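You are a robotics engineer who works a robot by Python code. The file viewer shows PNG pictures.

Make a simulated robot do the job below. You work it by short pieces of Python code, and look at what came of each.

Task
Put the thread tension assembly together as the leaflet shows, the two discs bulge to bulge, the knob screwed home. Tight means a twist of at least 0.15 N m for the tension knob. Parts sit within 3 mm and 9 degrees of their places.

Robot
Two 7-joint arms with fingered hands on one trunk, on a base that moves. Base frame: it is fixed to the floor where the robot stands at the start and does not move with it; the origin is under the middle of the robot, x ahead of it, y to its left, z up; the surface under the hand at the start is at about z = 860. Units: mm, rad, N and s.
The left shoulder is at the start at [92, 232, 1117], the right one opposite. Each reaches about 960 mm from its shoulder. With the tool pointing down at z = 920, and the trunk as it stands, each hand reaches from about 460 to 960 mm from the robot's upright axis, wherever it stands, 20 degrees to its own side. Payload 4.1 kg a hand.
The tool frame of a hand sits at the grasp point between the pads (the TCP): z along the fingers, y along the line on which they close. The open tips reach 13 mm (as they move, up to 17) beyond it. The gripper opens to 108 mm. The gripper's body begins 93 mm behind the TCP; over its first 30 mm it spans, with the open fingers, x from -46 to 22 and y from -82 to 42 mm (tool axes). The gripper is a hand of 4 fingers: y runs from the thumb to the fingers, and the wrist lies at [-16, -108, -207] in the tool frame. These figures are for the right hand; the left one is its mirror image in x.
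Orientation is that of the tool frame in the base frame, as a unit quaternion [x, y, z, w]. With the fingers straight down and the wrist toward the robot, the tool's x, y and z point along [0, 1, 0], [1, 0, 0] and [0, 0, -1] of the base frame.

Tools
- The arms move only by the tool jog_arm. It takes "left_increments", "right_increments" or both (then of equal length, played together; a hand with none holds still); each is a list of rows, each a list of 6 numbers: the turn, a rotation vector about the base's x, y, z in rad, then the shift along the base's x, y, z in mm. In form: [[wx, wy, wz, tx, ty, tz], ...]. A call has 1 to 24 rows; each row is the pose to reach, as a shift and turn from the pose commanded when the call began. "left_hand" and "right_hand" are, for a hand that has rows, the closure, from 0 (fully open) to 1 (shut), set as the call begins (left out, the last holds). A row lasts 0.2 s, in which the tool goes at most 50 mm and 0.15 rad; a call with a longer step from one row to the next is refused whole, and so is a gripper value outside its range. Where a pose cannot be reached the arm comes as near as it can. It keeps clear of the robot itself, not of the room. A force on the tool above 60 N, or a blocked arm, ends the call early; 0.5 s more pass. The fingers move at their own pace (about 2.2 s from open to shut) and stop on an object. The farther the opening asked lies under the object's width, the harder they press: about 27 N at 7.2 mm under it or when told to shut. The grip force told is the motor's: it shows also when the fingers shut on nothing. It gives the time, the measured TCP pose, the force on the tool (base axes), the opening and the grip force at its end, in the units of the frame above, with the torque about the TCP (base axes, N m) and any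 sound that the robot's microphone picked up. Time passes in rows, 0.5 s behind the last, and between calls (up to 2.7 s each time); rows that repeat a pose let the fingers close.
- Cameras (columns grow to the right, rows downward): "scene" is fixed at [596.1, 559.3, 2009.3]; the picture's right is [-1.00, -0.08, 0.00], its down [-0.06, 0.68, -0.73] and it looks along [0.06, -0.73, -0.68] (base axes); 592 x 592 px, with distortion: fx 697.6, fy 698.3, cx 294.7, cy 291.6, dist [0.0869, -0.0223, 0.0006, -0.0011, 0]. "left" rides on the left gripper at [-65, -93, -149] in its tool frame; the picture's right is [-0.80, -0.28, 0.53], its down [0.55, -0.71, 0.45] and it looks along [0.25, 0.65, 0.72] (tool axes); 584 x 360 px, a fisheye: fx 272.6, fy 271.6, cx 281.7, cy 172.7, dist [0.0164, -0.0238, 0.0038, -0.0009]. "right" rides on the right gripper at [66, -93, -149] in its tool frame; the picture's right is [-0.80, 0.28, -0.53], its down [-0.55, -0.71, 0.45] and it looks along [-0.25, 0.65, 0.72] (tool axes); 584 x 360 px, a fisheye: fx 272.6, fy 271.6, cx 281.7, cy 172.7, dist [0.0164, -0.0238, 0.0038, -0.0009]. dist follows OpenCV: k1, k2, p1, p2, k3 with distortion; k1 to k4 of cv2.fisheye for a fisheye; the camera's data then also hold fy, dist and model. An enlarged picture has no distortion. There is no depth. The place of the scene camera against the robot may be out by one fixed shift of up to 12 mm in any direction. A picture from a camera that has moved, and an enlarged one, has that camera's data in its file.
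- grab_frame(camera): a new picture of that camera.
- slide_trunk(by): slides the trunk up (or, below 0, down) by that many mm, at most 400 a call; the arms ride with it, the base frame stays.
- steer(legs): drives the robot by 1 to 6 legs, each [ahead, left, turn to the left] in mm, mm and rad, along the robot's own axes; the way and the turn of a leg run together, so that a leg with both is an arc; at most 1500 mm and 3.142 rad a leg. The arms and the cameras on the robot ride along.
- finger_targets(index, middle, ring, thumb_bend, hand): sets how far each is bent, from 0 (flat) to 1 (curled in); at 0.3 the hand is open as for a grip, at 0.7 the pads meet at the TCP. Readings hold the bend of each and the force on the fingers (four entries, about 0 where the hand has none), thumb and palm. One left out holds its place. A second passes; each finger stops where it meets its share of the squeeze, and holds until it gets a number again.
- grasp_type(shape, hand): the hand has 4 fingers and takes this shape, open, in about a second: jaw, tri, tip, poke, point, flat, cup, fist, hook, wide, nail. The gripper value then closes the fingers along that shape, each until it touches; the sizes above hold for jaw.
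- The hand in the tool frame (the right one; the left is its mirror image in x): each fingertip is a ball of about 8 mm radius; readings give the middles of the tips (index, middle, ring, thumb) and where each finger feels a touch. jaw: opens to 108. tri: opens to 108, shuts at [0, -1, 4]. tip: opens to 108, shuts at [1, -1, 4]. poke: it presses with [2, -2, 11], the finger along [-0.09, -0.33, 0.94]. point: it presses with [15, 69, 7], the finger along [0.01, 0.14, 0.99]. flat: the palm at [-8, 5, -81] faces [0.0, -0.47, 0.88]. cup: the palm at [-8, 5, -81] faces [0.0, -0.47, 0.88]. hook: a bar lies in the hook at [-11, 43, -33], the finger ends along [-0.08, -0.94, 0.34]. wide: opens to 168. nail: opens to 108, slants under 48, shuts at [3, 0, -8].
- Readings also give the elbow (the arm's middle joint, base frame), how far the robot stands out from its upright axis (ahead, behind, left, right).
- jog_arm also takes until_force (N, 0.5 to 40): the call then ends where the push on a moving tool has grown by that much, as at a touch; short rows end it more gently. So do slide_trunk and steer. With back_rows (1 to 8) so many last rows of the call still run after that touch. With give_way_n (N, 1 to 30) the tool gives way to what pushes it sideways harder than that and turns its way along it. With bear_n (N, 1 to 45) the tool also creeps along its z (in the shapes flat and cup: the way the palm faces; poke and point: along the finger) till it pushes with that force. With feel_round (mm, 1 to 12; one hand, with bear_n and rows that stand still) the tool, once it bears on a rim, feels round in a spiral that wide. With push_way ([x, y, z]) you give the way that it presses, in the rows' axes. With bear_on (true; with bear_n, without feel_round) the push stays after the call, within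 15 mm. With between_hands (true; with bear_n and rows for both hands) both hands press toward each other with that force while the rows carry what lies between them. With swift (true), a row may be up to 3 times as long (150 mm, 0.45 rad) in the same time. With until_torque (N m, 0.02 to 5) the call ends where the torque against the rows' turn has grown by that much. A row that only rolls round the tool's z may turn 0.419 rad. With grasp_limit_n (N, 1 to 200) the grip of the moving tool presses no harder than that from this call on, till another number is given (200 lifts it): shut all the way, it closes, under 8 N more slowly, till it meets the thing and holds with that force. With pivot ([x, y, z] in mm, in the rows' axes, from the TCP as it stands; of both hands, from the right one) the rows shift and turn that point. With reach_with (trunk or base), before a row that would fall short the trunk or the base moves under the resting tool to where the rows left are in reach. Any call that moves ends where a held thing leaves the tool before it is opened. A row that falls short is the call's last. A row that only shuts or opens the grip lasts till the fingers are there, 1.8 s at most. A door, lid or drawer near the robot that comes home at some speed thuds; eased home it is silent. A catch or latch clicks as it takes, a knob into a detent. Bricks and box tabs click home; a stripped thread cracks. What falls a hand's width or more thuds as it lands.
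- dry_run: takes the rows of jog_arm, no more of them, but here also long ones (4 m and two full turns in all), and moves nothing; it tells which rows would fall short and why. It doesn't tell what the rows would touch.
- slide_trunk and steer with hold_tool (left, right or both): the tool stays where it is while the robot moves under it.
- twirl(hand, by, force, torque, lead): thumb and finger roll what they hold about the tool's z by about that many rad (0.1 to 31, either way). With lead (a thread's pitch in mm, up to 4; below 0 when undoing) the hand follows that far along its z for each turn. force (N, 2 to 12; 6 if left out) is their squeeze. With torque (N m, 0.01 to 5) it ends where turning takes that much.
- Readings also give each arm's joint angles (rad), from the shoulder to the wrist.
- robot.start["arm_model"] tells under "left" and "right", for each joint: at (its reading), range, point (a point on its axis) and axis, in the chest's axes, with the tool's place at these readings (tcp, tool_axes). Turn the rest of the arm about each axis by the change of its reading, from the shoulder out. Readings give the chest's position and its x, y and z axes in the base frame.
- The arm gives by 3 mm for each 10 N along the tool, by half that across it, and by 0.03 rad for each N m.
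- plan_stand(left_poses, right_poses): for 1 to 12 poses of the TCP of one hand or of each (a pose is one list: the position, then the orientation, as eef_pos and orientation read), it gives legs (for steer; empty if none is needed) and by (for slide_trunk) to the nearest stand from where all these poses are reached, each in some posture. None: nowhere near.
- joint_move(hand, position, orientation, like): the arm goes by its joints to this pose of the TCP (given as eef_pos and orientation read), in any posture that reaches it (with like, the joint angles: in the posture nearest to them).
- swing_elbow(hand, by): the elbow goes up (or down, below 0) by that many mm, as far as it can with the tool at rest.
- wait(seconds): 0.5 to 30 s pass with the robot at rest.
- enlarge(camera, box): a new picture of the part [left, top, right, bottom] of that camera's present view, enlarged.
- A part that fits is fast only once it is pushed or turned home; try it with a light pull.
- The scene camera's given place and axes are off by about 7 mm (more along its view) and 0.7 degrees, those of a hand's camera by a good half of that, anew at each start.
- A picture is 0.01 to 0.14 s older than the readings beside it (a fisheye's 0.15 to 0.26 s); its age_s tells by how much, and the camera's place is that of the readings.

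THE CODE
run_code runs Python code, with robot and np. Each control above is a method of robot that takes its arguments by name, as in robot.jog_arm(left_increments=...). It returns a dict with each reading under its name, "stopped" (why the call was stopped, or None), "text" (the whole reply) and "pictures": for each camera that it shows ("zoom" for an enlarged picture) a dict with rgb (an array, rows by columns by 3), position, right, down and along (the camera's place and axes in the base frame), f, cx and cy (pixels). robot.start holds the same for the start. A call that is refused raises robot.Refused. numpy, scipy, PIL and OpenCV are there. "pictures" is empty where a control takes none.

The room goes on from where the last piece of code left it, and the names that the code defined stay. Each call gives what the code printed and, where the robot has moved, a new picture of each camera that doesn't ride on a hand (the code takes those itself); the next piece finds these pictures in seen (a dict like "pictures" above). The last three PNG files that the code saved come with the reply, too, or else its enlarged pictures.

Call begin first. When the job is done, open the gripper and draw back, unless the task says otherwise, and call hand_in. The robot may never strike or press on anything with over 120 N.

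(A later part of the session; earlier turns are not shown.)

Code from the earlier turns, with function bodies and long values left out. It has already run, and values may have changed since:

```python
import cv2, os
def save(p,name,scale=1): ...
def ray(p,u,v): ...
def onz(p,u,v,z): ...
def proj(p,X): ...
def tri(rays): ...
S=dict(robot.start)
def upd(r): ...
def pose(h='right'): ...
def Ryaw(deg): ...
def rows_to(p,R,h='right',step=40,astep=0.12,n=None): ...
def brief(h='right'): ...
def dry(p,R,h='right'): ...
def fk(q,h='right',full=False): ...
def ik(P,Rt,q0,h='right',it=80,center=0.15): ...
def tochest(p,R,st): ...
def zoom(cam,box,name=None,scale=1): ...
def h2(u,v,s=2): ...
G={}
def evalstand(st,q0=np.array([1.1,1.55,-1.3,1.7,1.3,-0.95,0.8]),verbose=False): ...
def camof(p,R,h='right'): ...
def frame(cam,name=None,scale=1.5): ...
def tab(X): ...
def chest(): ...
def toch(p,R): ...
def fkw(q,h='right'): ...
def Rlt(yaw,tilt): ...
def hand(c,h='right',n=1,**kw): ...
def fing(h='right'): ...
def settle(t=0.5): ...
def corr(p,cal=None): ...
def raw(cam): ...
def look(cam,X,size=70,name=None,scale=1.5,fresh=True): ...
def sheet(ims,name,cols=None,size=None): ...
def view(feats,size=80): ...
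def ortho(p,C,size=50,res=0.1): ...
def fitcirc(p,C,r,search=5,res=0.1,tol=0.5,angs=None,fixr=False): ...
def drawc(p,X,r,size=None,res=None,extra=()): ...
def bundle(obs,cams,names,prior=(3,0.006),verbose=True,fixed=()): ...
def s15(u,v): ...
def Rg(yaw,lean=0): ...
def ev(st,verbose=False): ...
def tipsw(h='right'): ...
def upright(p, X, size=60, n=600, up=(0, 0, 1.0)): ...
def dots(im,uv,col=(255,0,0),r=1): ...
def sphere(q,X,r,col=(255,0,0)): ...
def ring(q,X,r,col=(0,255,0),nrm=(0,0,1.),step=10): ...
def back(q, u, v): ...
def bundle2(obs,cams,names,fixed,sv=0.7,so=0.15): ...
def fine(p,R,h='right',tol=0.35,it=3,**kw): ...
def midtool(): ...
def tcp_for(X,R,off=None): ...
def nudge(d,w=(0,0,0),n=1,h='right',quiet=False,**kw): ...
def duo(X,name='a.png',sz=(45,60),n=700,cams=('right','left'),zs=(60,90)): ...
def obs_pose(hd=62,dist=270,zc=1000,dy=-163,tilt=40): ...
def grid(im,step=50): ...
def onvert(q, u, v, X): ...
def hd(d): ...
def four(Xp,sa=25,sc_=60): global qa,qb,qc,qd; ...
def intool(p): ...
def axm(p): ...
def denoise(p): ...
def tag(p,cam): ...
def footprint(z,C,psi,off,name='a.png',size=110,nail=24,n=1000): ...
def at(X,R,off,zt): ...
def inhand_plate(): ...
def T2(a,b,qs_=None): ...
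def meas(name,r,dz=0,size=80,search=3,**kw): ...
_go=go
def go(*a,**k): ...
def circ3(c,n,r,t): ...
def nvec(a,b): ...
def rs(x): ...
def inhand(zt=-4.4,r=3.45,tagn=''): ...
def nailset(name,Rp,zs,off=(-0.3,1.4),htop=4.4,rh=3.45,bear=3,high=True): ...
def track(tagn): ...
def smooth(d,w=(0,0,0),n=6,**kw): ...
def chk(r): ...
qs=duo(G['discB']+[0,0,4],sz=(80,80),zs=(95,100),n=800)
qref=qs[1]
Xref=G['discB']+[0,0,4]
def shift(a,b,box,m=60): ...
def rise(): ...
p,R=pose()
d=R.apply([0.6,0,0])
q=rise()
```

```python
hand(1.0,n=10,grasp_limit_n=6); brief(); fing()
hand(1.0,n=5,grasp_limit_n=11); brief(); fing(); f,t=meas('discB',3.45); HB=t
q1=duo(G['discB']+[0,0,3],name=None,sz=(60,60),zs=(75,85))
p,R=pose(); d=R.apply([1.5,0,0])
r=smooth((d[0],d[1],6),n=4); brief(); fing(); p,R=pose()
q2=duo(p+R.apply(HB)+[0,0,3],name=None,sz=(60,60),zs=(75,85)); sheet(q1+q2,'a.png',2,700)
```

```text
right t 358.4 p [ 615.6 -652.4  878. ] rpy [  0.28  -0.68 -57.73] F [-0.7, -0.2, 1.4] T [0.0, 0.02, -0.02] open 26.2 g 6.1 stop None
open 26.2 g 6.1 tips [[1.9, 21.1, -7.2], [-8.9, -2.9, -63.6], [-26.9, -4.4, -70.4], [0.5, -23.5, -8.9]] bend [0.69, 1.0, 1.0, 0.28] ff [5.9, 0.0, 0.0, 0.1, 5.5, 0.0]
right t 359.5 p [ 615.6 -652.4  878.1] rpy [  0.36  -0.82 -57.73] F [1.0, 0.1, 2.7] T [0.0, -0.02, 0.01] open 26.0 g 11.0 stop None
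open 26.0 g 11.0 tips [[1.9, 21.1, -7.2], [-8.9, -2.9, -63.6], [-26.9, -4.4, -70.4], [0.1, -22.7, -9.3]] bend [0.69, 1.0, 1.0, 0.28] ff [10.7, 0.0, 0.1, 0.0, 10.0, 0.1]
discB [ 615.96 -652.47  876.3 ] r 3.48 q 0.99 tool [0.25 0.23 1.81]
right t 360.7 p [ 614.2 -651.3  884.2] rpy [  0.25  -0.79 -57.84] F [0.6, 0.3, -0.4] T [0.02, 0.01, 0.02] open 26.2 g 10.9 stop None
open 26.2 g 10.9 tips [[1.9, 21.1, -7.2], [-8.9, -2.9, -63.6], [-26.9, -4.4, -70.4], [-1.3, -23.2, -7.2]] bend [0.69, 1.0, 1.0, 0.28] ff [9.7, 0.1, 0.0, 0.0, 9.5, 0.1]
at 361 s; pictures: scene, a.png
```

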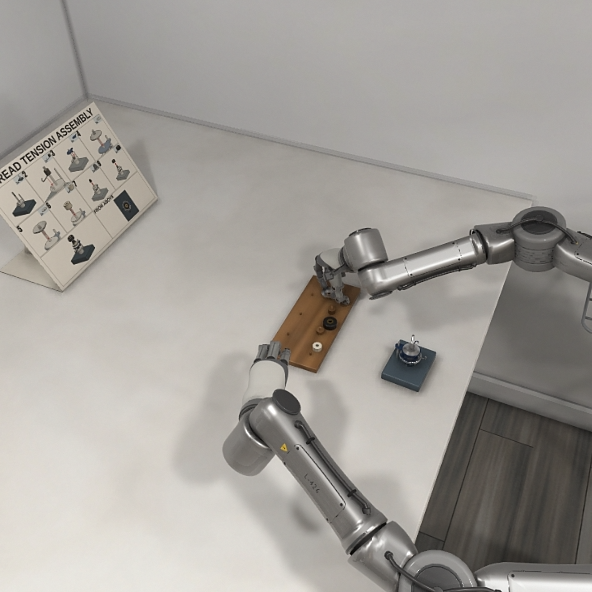

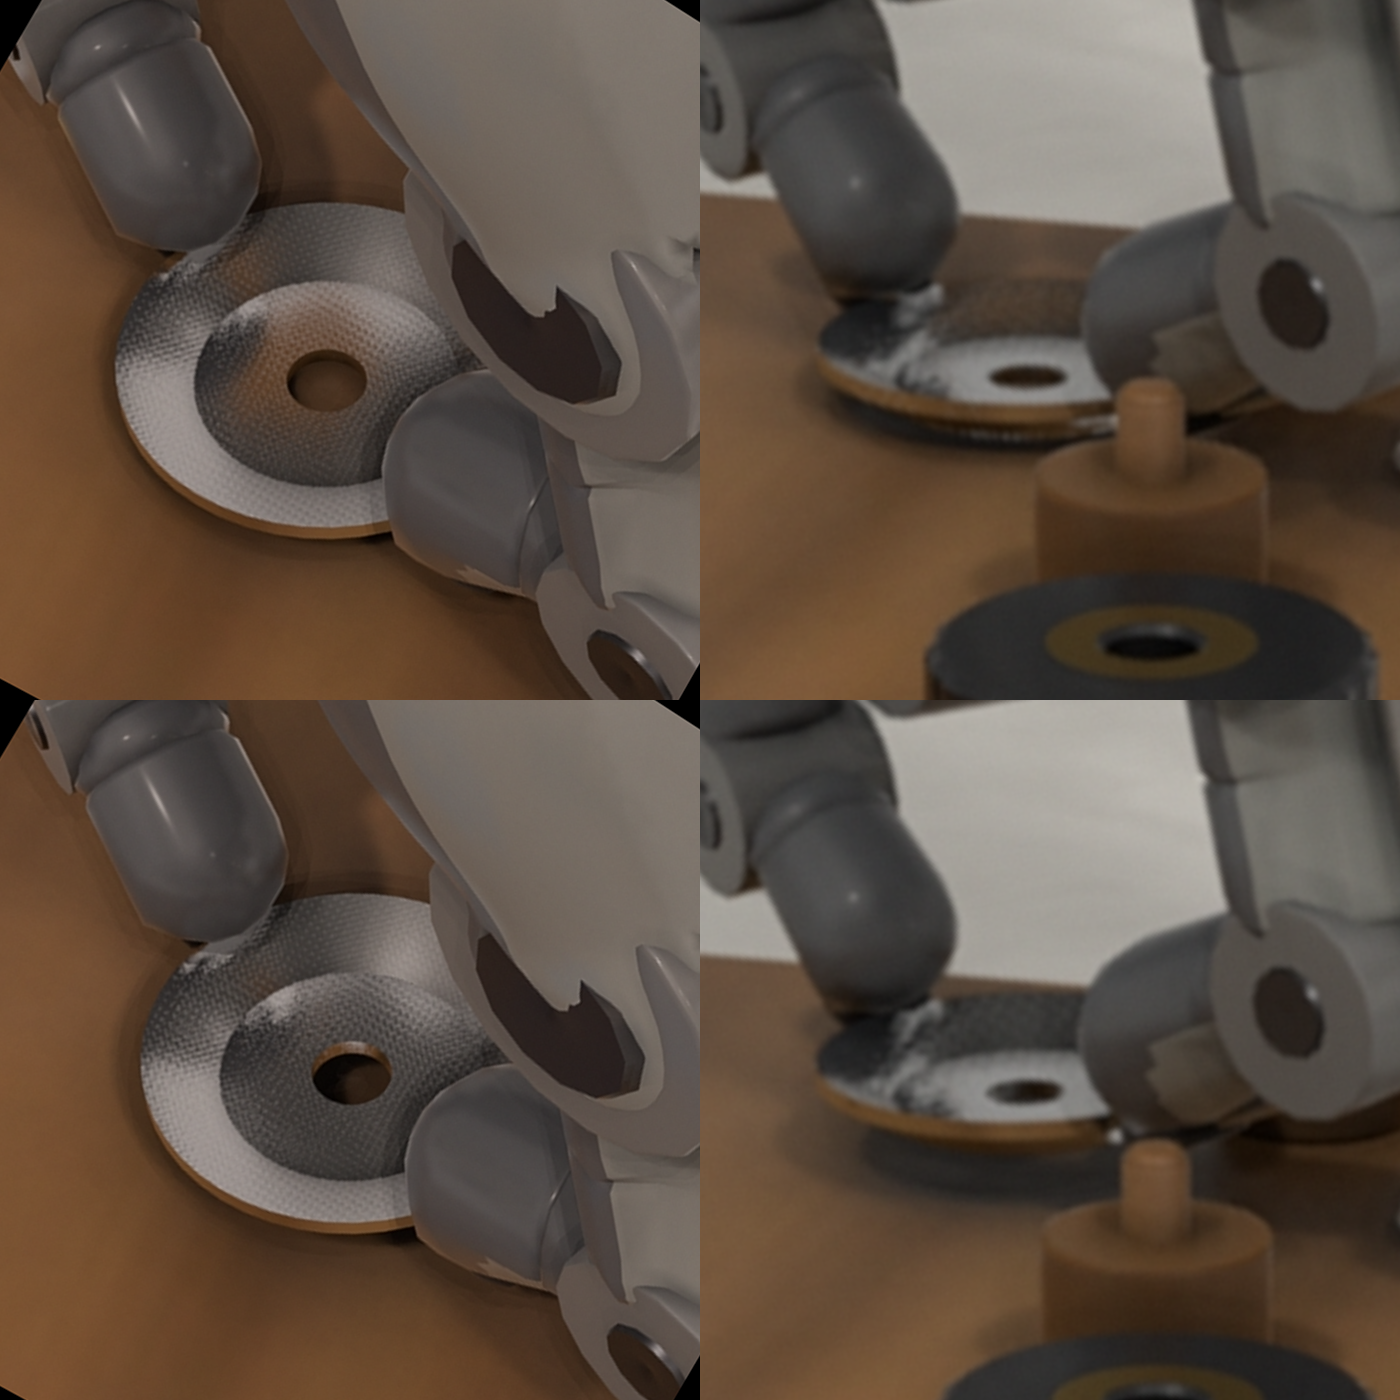

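```python
ts=[inhand(1.8,tagn='a')]
for d,w in (((10,8,0),(0,0,0)),((0,0,0),(0,0,0.2)),((0,0,0),(0,0,-0.2)),((-8,-6,2),(0,0,0))):
    chk(smooth(d,w,n=5)); ts.append(inhand(1.8,tagn='w'))
ts=np.array(ts)
if np.ptp(ts[:,:2],axis=0).max()<0.6 and S['right_finger forces'][0]>4:
    HB=ts[-1]
    chk(smooth((0,0,35),n=5)); p,R=pose(); chk(smooth((510-p[0],-530-p[1],10),n=10)); inhand(1.8,tagn='mid')
    p,R=pose(); chk(smooth((-20,25,982-p[2]),n=6)); p,R=pose(); chk(smooth(at(G['posttop'],R,HB[:2],976)-p,n=8)); inhand(1.8,tagn='over')
    pL,RL=obs_pose(hd=62,dist=270); go(pL,RL,'left',step=25); settle(); inhand(1.8,tagn='left moved')
    qs=duo(G['posttop']+[0,0,-8],sz=(80,80),zs=(95,95),n=900)
```

```text
a t 360.7 hole [0.2  0.09 1.78] q 0.88 open 26.2 ff 9.7 9.5 z 884.2
w t 362.0 hole [0.21 0.09 1.78] q 0.91 open 26.2 ff 9.6 9.5 z 882.7
w t 363.2 hole [0.21 0.08 1.78] q 0.74 open 26.2 ff 9.7 9.4 z 885.1
w t 364.5 hole [0.57 0.58 1.78] q 0.84 open 25.1 ff 9.7 9.5 z 882.4
w t 365.7 hole [0.55 0.61 1.78] q 0.82 open 25.1 ff 9.7 9.6 z 885.5
mid t 369.4 hole [0.67 0.54 1.79] q 0.87 open 25.1 ff 9.7 9.5 z 931.5
over t 372.9 hole [0.46 0.38 1.78] q 0.83 open 25.1 ff 9.8 9.6 z 976.2
left t 374.6 p [ 596.7 -382.7  945.7] rpy [  -0.07  -39.61 -101.32] F [1.1, -1.0, -0.9] T [-0.01, 0.0, 0.03] open 107.8 g 0.0 stop None
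left moved t 375.1 hole [0.48 0.37 1.79] q 0.8 open 25.1 ff 9.8 9.7 z 976.2
at 375 s; pictures: scene, a.png
```

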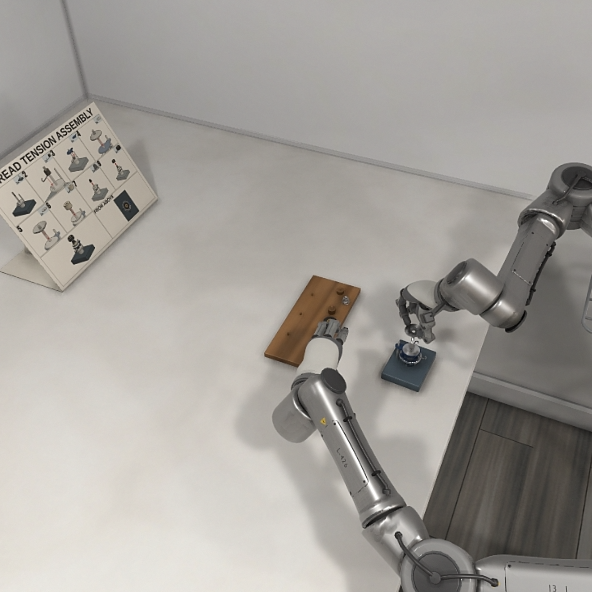

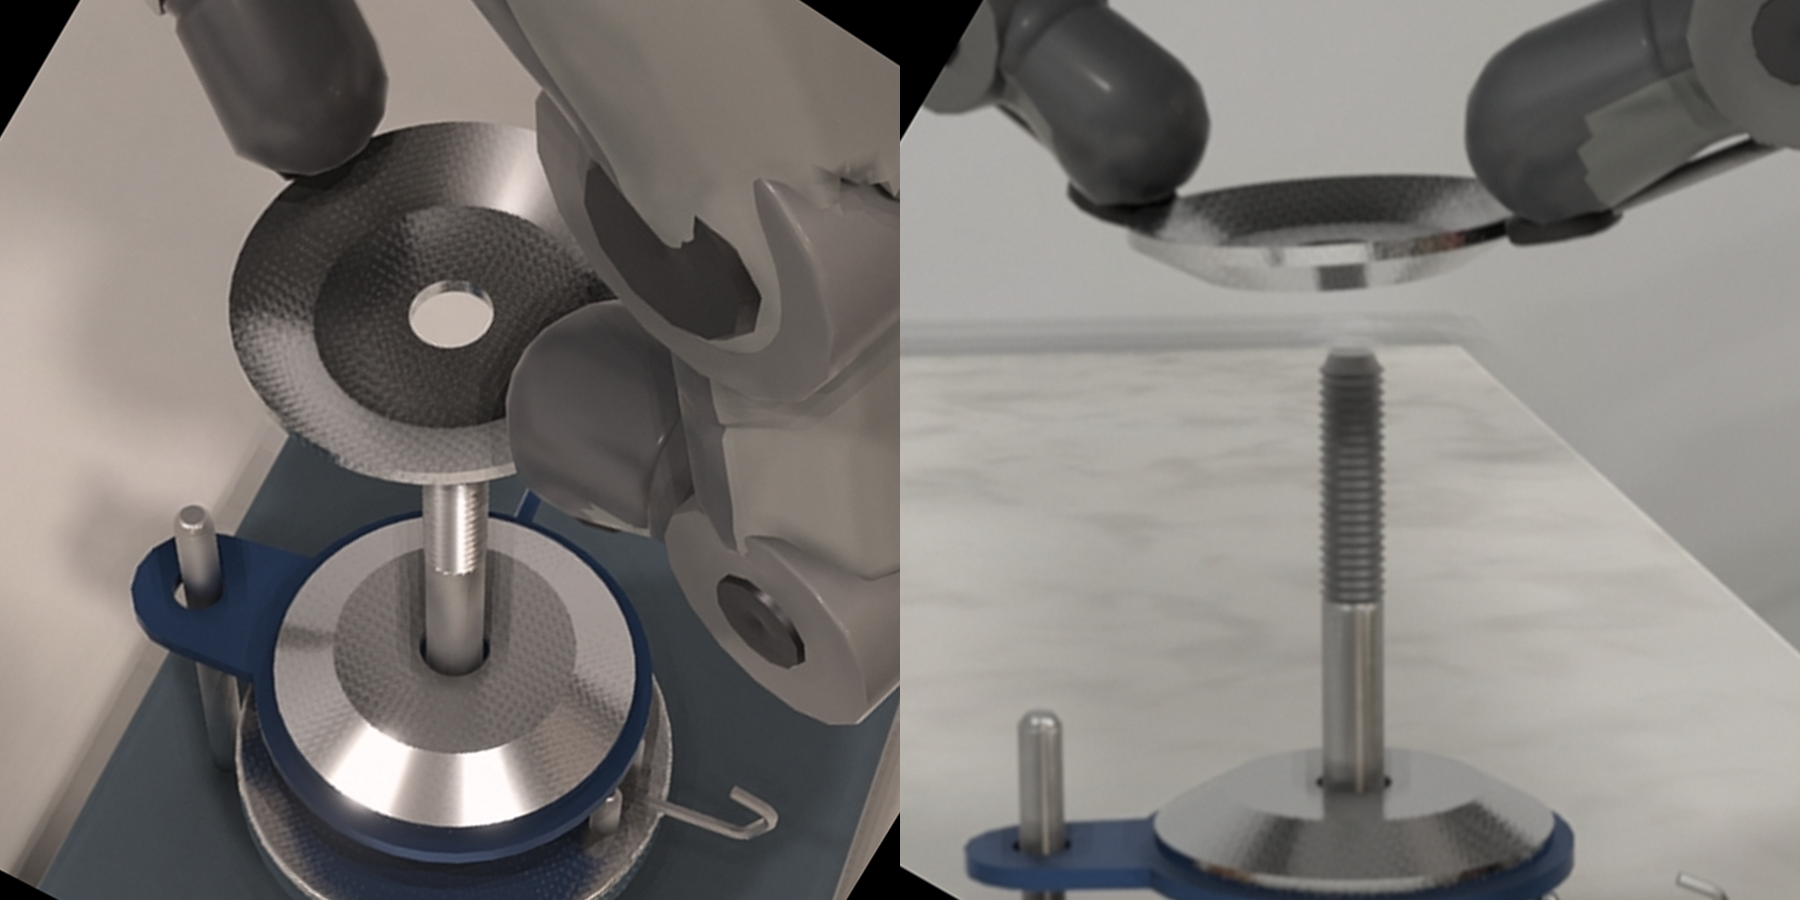

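```python
hole,e1=T2((451,314),(433,249)); thr,e3=T2((455,547),(452,602)); top=onvert(qs[1],452,349,thr); print(hole,e1,thr,e3,top,hole-top)
p,R=pose(); piv=R.apply(HB); w=R.apply([0,np.radians(6),0]); d=top-hole+[0,0,4.5]; print(d)
chk(smooth(d,w,n=5,pivot=[float(x) for x in piv])); settle(); brief()
qs=duo(G['posttop']+[0,0,-3],sz=(55,60),zs=(70,75),n=800)
```

```text
[ 439.07 -447.95  973.06] 0.53 [ 438.62 -445.48  941.66] 0.38 [ 438.95 -445.65  964.62] [ 0.13 -2.3   8.44]
[-0.13  2.3  -3.94]
right t 376.9 p [ 439.  -445.1  971.2] rpy [  5.98  -0.78 -57.71] F [-0.2, -0.1, -0.2] T [-0.02, 0.0, 0.0] open 25.1 g 10.8 stop None
at 377 s; pictures: scene, a.png
```

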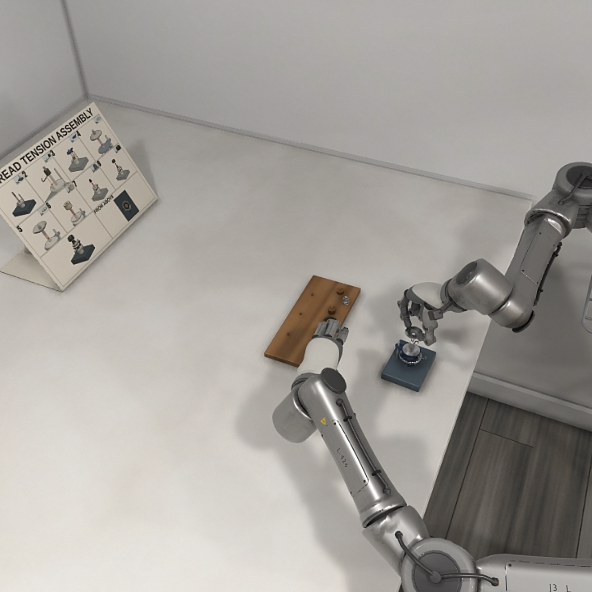

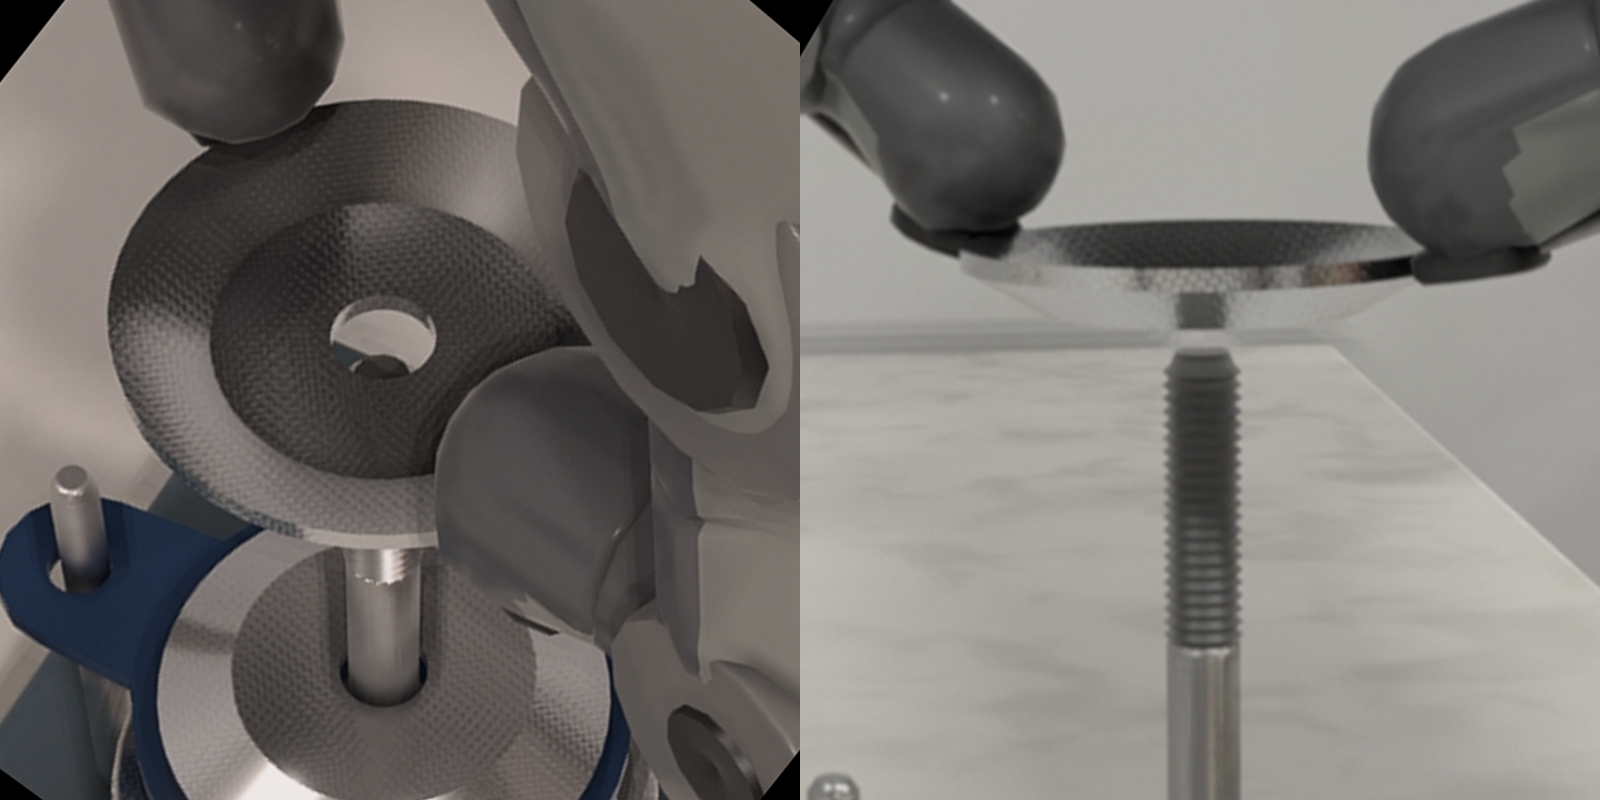

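```python
import inspect
brief()
```

```text
right t 376.9 p [ 439.  -445.1  971.2] rpy [  5.98  -0.78 -57.71] F [-0.2, -0.1, -0.2] T [-0.02, 0.0, 0.0] open 25.1 g 10.8 stop None
at 377 s; pictures: none, as the robot has not moved
```

```python
r=nudge([0,0,-7],n=10,until_force=2.0)
print(r['stopped']); fing()
qs=duo(G['posttop']+[0,0,-2],'a.png')
```

```text
right t 379.2 p [ 437.4 -445.4  965. ] rpy [  5.87  -0.75 -57.71] F [0.3, 0.3, -0.8] T [-0.03, 0.0, 0.0] open 25.1 g 11.0 stop None
None
open 25.1 g 11.0 tips [[0.9, 20.7, -7.7], [-8.9, -2.9, -63.6], [-28.0, -3.5, -71.5], [-0.8, -22.2, -8.7]] bend [0.68, 1.0, 1.0, 0.28] ff [9.8, 0.0, 0.0, 0.0, 9.7, 0.0]
at 379 s; pictures: scene, a.png
```

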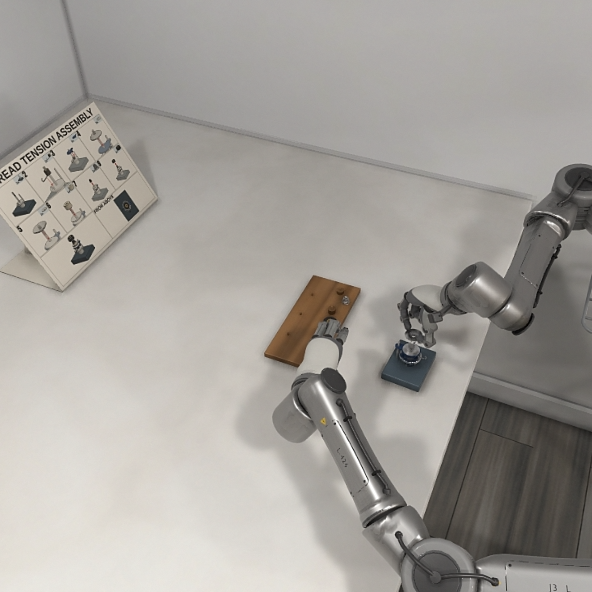

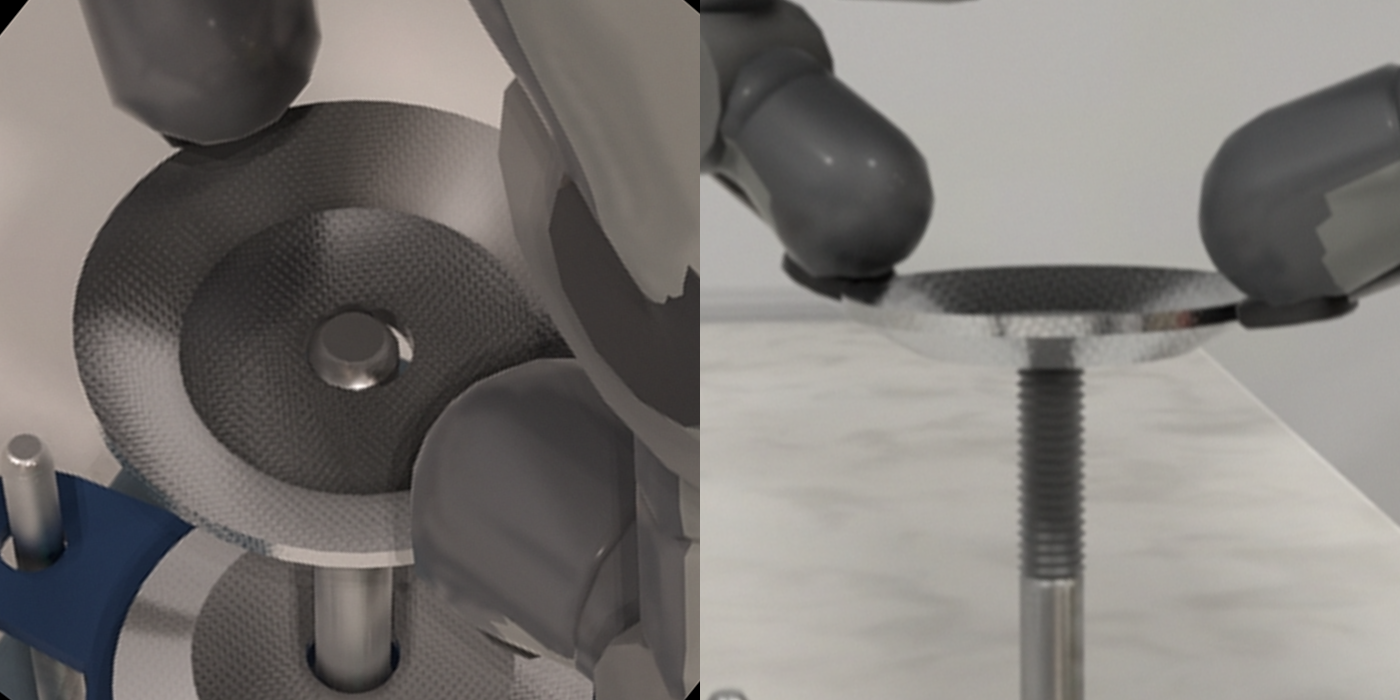

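```python
print(qs[0]['right'])
d=-0.4*qs[0]['right']; d[2]=-17
r=nudge(d,n=17,until_force=2.5)
print(r['stopped']); fing()
qs=duo(G['posttop']+[0,0,-20],'a.png',sz=(55,80),zs=(70,110))
```

```text
[-1.   -0.09  0.  ]
right t 382.9 p [ 438.4 -444.5  947.9] rpy [  5.87  -0.75 -57.71] F [0.4, -0.6, -0.2] T [0.02, 0.0, 0.01] open 25.1 g 11.2 stop None
None
open 25.1 g 11.2 tips [[0.9, 20.7, -7.7], [-8.9, -2.9, -63.6], [-28.0, -3.5, -71.5], [-0.8, -22.2, -8.7]] bend [0.68, 1.0, 1.0, 0.28] ff [9.7, 0.0, 0.0, 0.0, 9.5, 0.0]
at 383 s; pictures: scene, a.png
```

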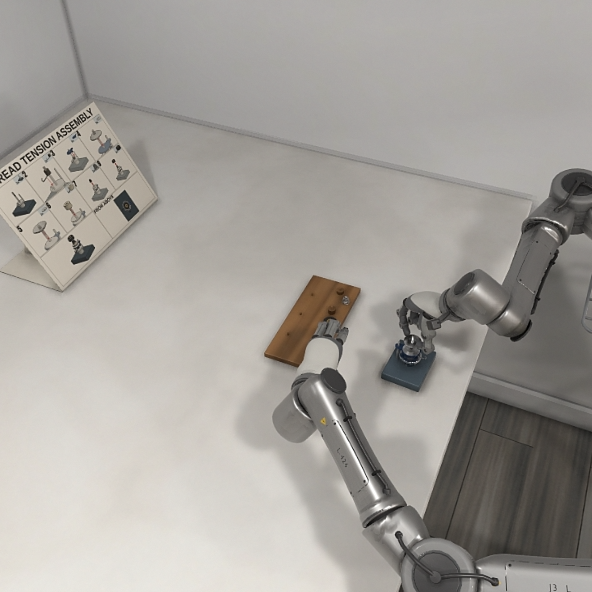

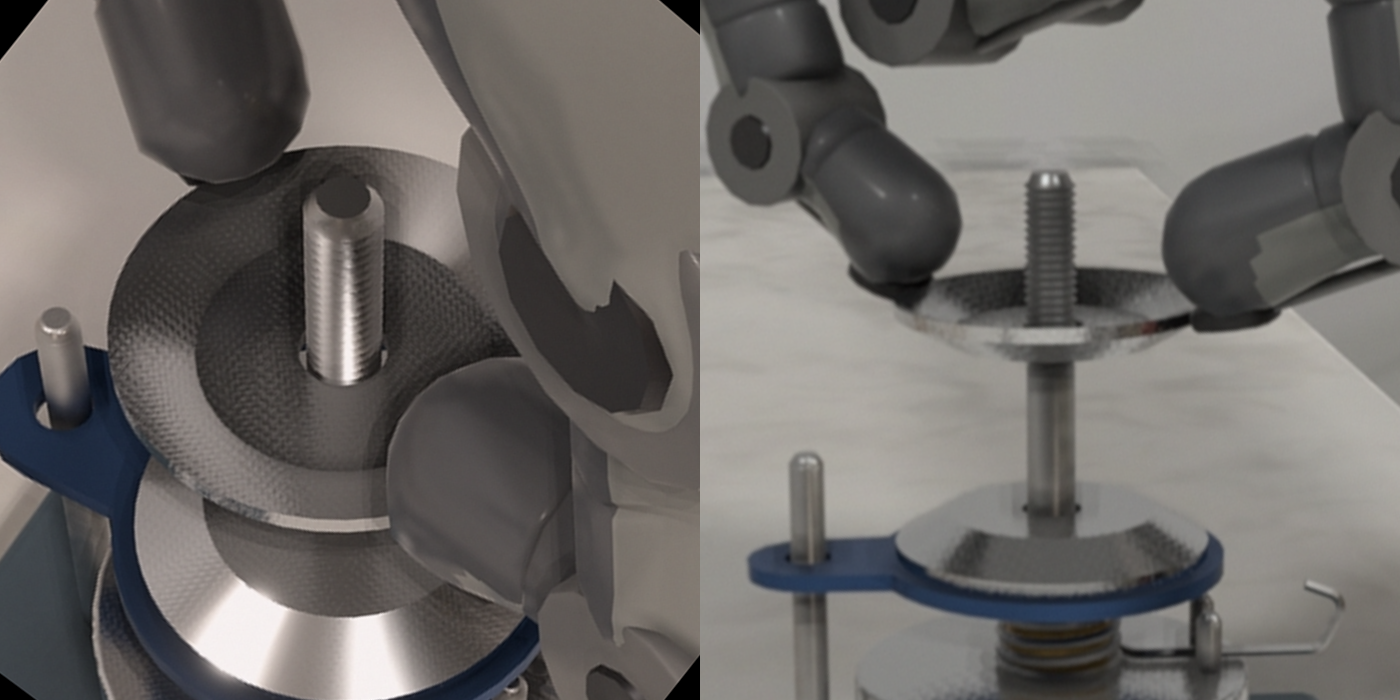

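```python
r=nudge([0,0,-17],n=17,until_force=2.5)
print(r['stopped']); fing()
qs=duo(G['posttop']+[0,0,-30],'a.png',sz=(60,80),zs=(80,110))
```

```text
right t 386.6 p [ 439.5 -445.   930.6] rpy [  5.87  -0.75 -57.71] F [0.1, -0.1, 0.0] T [0.02, -0.01, -0.04] open 25.0 g 10.9 stop None
None
open 25.0 g 10.9 tips [[0.9, 20.7, -7.7], [-8.9, -2.9, -63.6], [-28.0, -3.5, -71.5], [-0.8, -22.2, -8.7]] bend [0.68, 1.0, 1.0, 0.28] ff [10.1, 0.0, 0.0, 0.1, 10.0, 0.1]
at 387 s; pictures: scene, a.png
```

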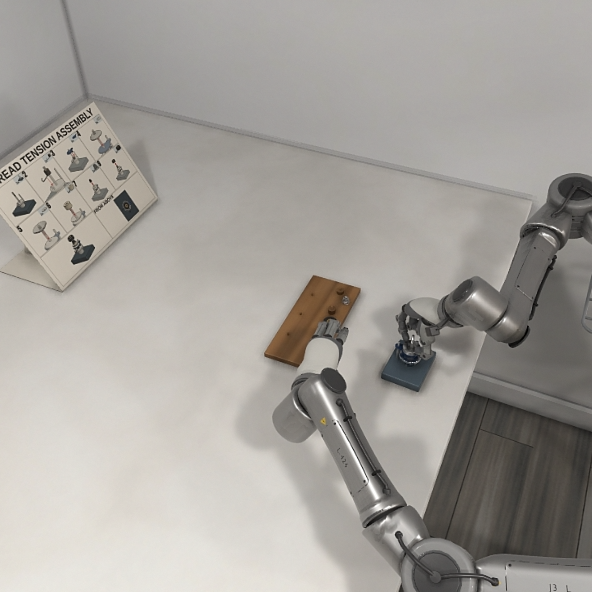

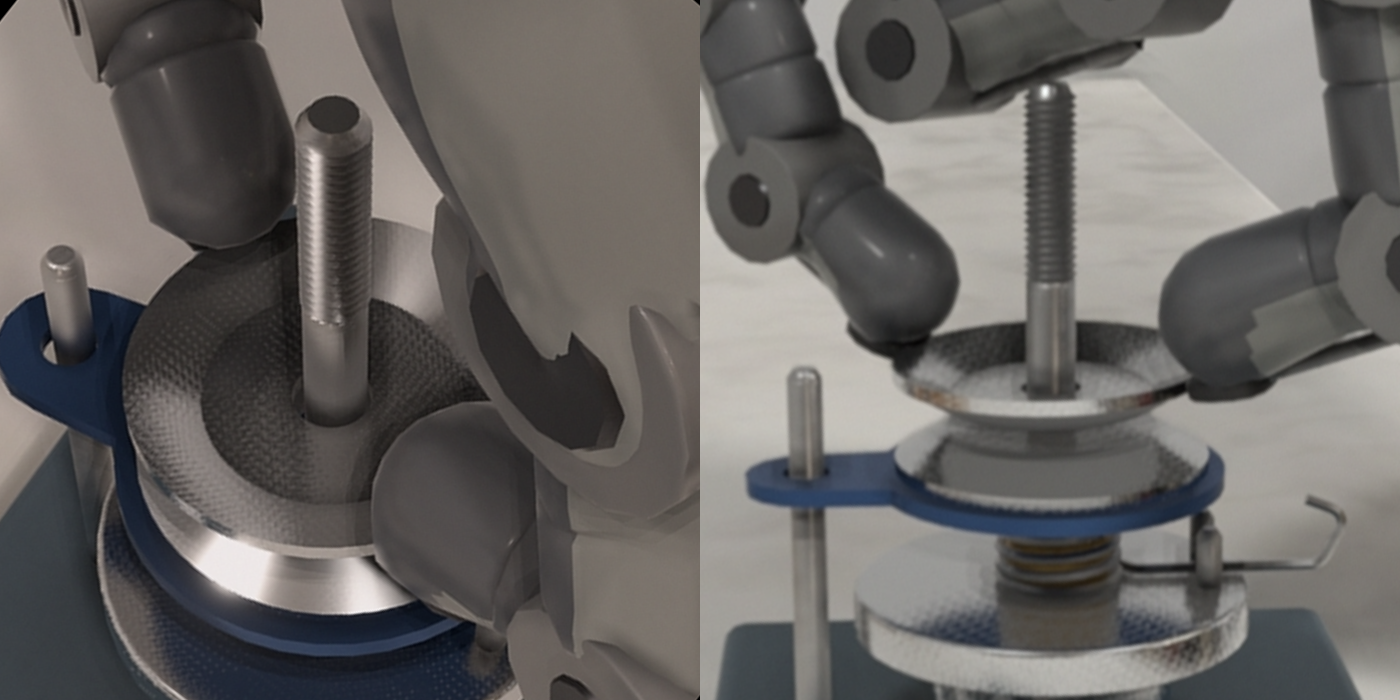

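```python
r=nudge([0,0,-2],n=4,until_force=1.5)
hand(0.68,n=2); fing(); brief()
qs=duo(G['posttop']+[0,0,-30],'a.png',sz=(60,80),zs=(80,110))
```

```text
right t 387.6 p [ 437.3 -443.9  930.3] rpy [  5.87  -0.75 -57.71] F [-0.4, -0.8, -0.2] T [-0.01, -0.02, 0.0] open 25.0 g 11.0 stop None
open 35.1 g 0.1 tips [[0.6, 25.1, -7.7], [-8.9, -4.0, -50.3], [-26.8, -6.3, -59.7], [-0.9, -25.8, -8.8]] bend [0.64, 0.93, 0.95, 0.28] ff [0.0, 0.1, 0.0, 0.1, 0.0, 0.1]
right t 389.1 p [ 437.3 -444.   930.4] rpy [  5.87  -0.75 -57.71] F [-0.3, -0.9, 0.5] T [0.0, -0.01, 0.0] open 35.1 g 0.1 stop None
at 389 s; pictures: scene, a.png
```

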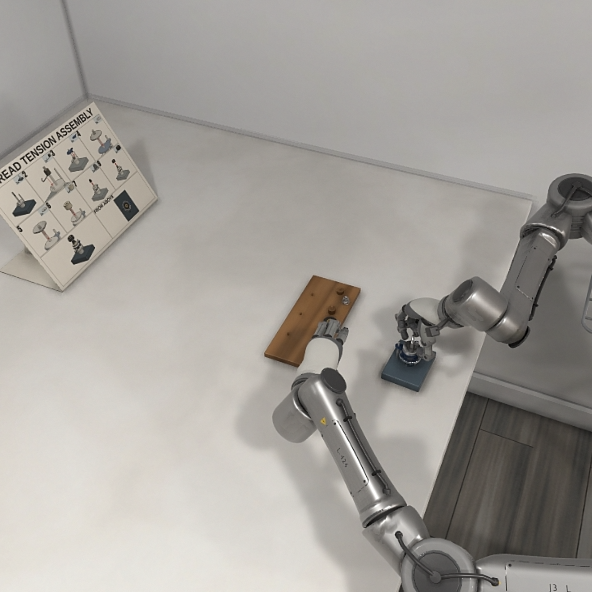

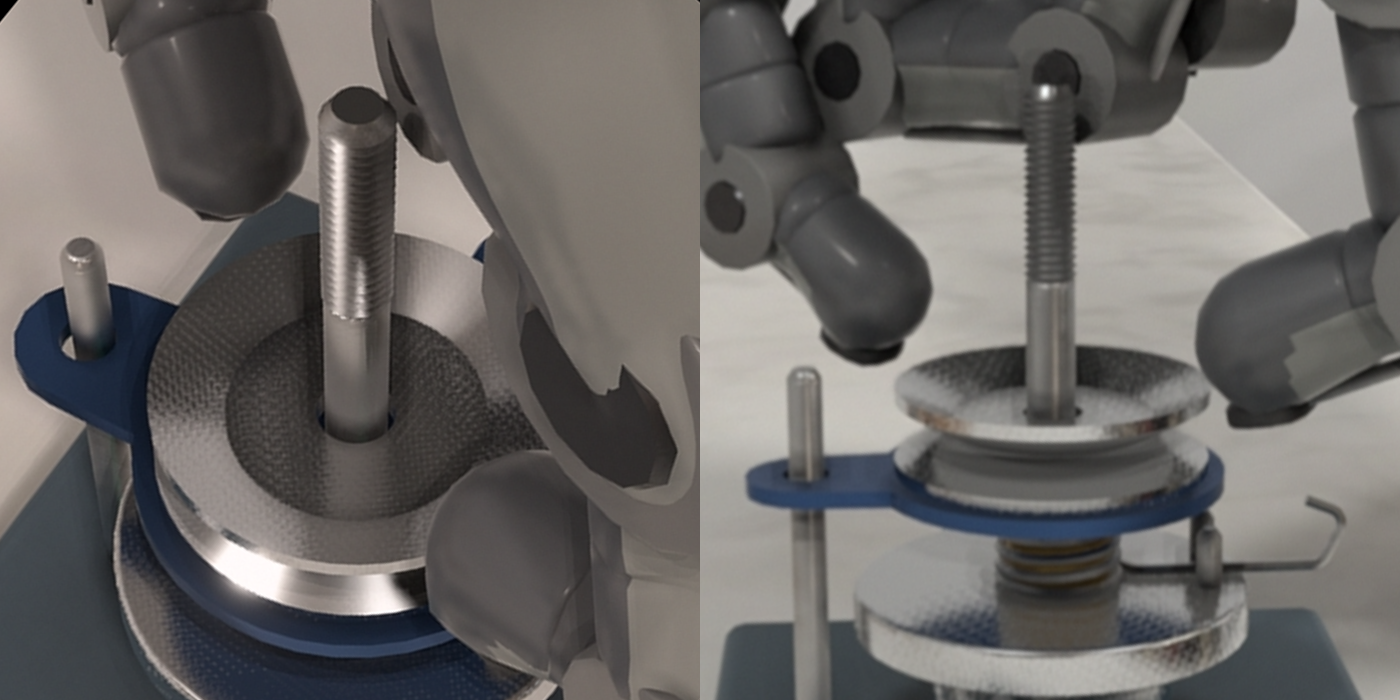

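```python
p,R=pose(); d=-1.5*R.apply([0,1,0]); d[2]=0
nudge(d,n=2)
r=nudge([0,0,15],n=8,until_force=3); chk(r)
r=nudge([0,0,60],n=10,until_force=4); chk(r)
qs=duo(G['posttop']+[0,0,-25],'a.png',sz=(80,80),zs=(100,110))
```

```text
right t 389.9 p [ 436.7 -443.2  929.4] rpy [  5.87  -0.75 -57.71] F [0.3, 0.9, -0.4] T [-0.03, 0.02, 0.0] open 34.4 g 0.0 stop None
right t 391.8 p [ 435.6 -443.   944.8] rpy [  5.95  -0.89 -57.6 ] F [-0.6, -1.2, -0.4] T [-0.02, -0.02, 0.04] open 34.4 g 0.0 stop None
right t 394.6 p [ 437.1 -443.6 1004.6] rpy [  5.98  -0.78 -57.71] F [0.0, -0.4, 0.1] T [0.01, -0.02, -0.02] open 34.4 g 0.0 stop None
at 395 s; pictures: scene, a.png
```

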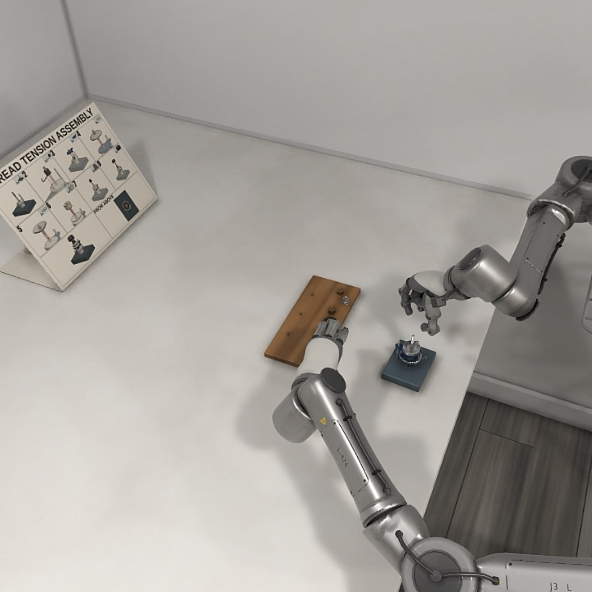

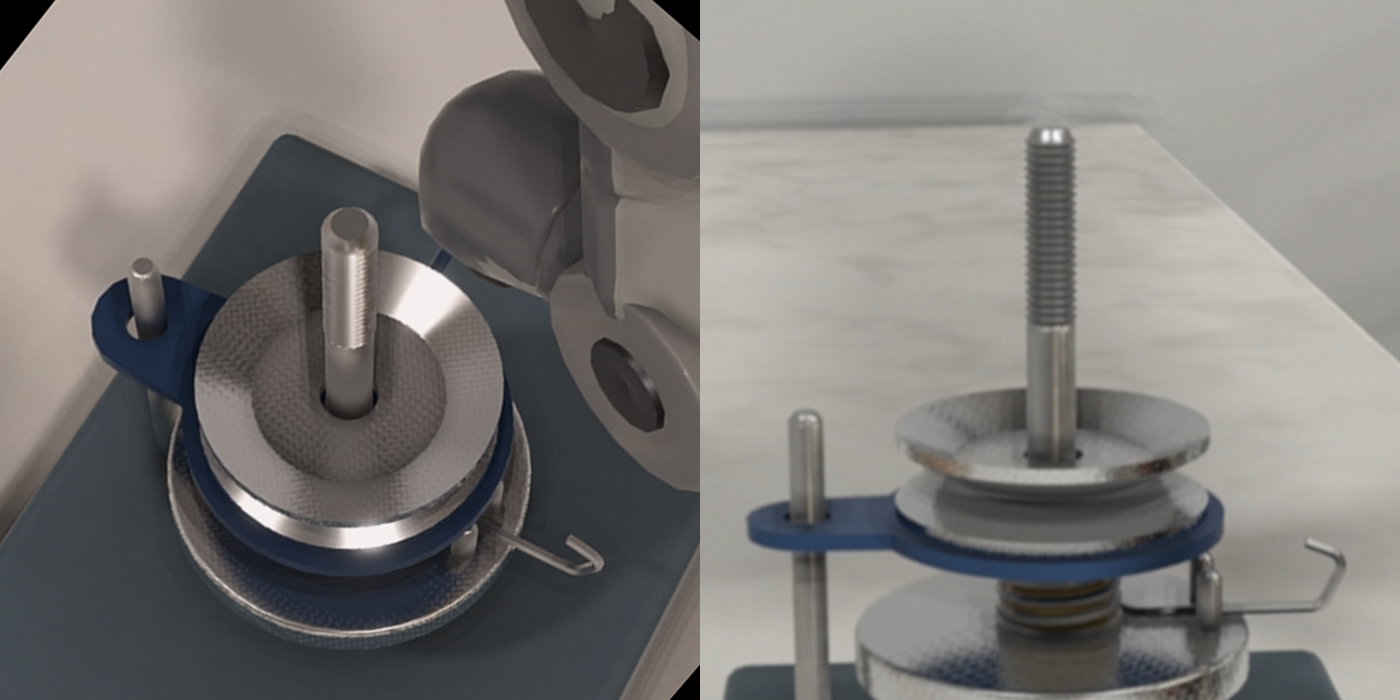

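```python
go((690,-280,975),Rlt(-92,36),'left')
z=zoom('scene',[0,130,160,290]); save(z,'a.png',2)
import os; print([f for f in os.listdir('.') if f.endswith('.png')])
print(G); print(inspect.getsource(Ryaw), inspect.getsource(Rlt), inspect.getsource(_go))
```

```text
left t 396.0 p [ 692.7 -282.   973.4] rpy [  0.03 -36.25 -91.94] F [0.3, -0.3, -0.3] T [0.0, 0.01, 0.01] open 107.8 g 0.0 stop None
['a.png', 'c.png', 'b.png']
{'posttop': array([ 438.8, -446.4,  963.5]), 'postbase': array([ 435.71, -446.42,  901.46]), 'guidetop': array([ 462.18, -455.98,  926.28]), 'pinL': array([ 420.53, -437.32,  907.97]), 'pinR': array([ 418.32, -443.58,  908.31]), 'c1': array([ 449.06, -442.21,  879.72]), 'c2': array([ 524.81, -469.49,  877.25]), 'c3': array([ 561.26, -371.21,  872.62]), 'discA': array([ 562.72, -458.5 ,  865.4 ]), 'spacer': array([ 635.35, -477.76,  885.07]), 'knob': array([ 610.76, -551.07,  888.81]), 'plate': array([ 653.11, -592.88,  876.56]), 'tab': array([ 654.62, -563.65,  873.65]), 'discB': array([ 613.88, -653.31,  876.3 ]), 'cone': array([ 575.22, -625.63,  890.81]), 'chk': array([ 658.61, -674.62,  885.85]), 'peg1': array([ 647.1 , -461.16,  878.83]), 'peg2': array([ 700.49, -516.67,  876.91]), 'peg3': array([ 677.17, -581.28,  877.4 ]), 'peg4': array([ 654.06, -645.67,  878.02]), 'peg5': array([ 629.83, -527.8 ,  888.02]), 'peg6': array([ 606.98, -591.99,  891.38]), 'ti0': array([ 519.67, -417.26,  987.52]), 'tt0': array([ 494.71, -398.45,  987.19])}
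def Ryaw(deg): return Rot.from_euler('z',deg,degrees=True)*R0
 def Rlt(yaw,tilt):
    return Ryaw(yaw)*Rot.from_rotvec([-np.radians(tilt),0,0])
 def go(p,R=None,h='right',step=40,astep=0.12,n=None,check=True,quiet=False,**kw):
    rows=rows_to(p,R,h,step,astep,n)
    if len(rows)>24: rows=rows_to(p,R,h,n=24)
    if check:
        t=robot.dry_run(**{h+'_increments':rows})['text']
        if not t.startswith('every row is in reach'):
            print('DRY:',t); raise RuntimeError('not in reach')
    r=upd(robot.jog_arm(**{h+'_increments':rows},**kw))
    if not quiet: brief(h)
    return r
at 396 s; pictures: scene, a.png
```

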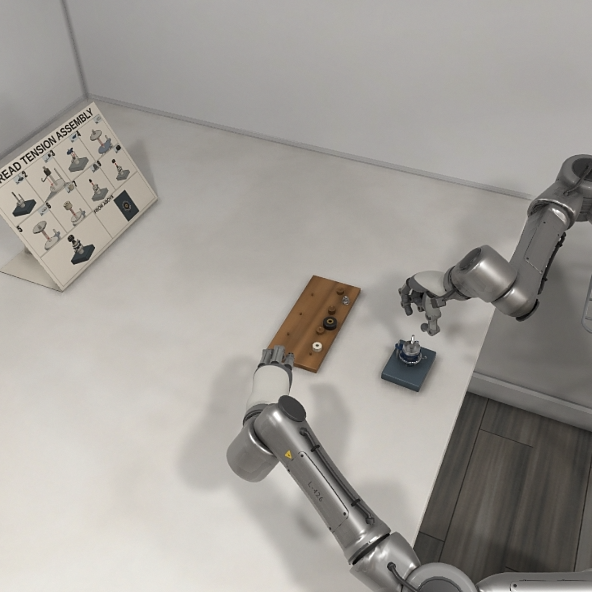

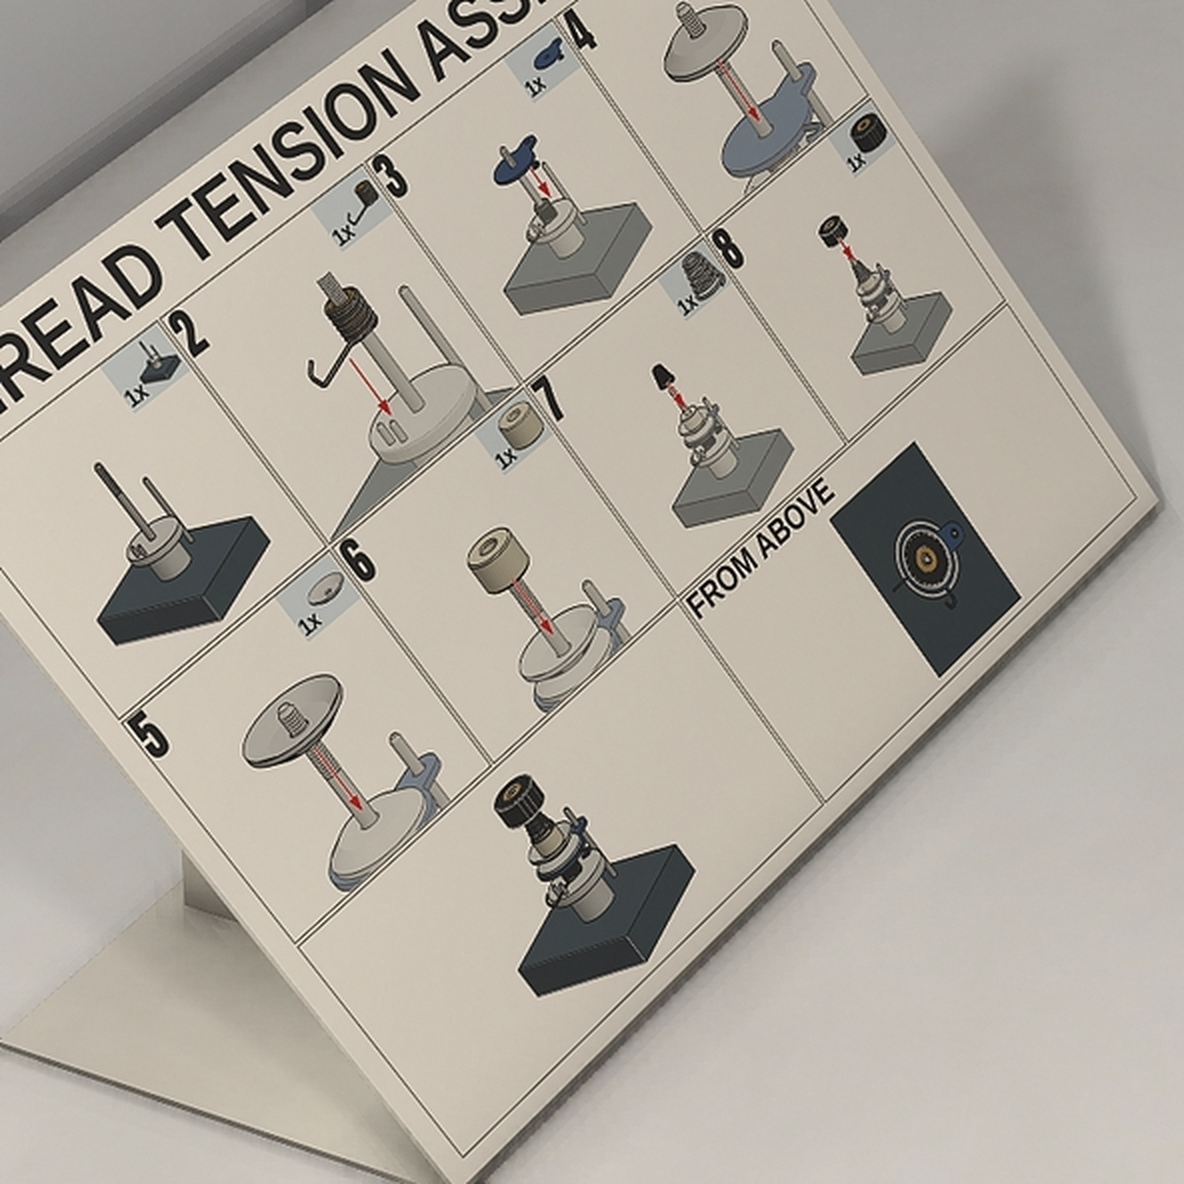

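```python
upd(robot.grasp_type(shape='tip',hand='right'))
hand(0.66,n=3,grasp_limit_n=7); fing()
R=Rg(-45,6)
p,_=pose()
pt=at(G['spacer'],R,(0.5,0.5),935)
go((pt[0],pt[1],1000),R)
go(pt,R); settle()
f,t=meas('spacer',3.45,search=4)
qs=duo(G['spacer'],'a.png',sz=(70,70),zs=(90,100)); fing()
```

```text
open 34.3 g 0.1 tips [[0.4, 24.9, 5.4], [-9.8, -4.0, -50.4], [-26.7, -7.4, -60.2], [-2.0, -27.1, 2.1]] bend [0.56, 0.93, 0.95, 0.57] ff [0.0, 0.0, 0.0, 0.0, 0.1, 0.1]
right t 400.8 p [ 637.3 -477.8 1000.5] rpy [  5.88   0.42 -45.01] F [-0.2, 0.3, -0.2] T [-0.01, 0.03, 0.02] open 34.4 g 0.0 stop None
right t 401.7 p [ 631.8 -478.3  933. ] rpy [  6.    -0.49 -45.17] F [0.2, 0.9, -0.5] T [0.0, 0.0, 0.0] open 34.4 g 0.0 stop None
spacer [ 636.64 -479.09  885.07] r 3.48 q 1.0 tool [-2.25  3.44 48.2 ]
open 34.4 g 0.0 tips [[-0.7, 26.6, 4.8], [-9.8, -4.0, -50.4], [-26.7, -7.4, -60.2], [-2.0, -27.1, 2.1]] bend [0.56, 0.93, 0.95, 0.57] ff [0.1, 0.0, 0.1, 0.1, 0.0, 0.0]
at 402 s; pictures: scene, a.png
```

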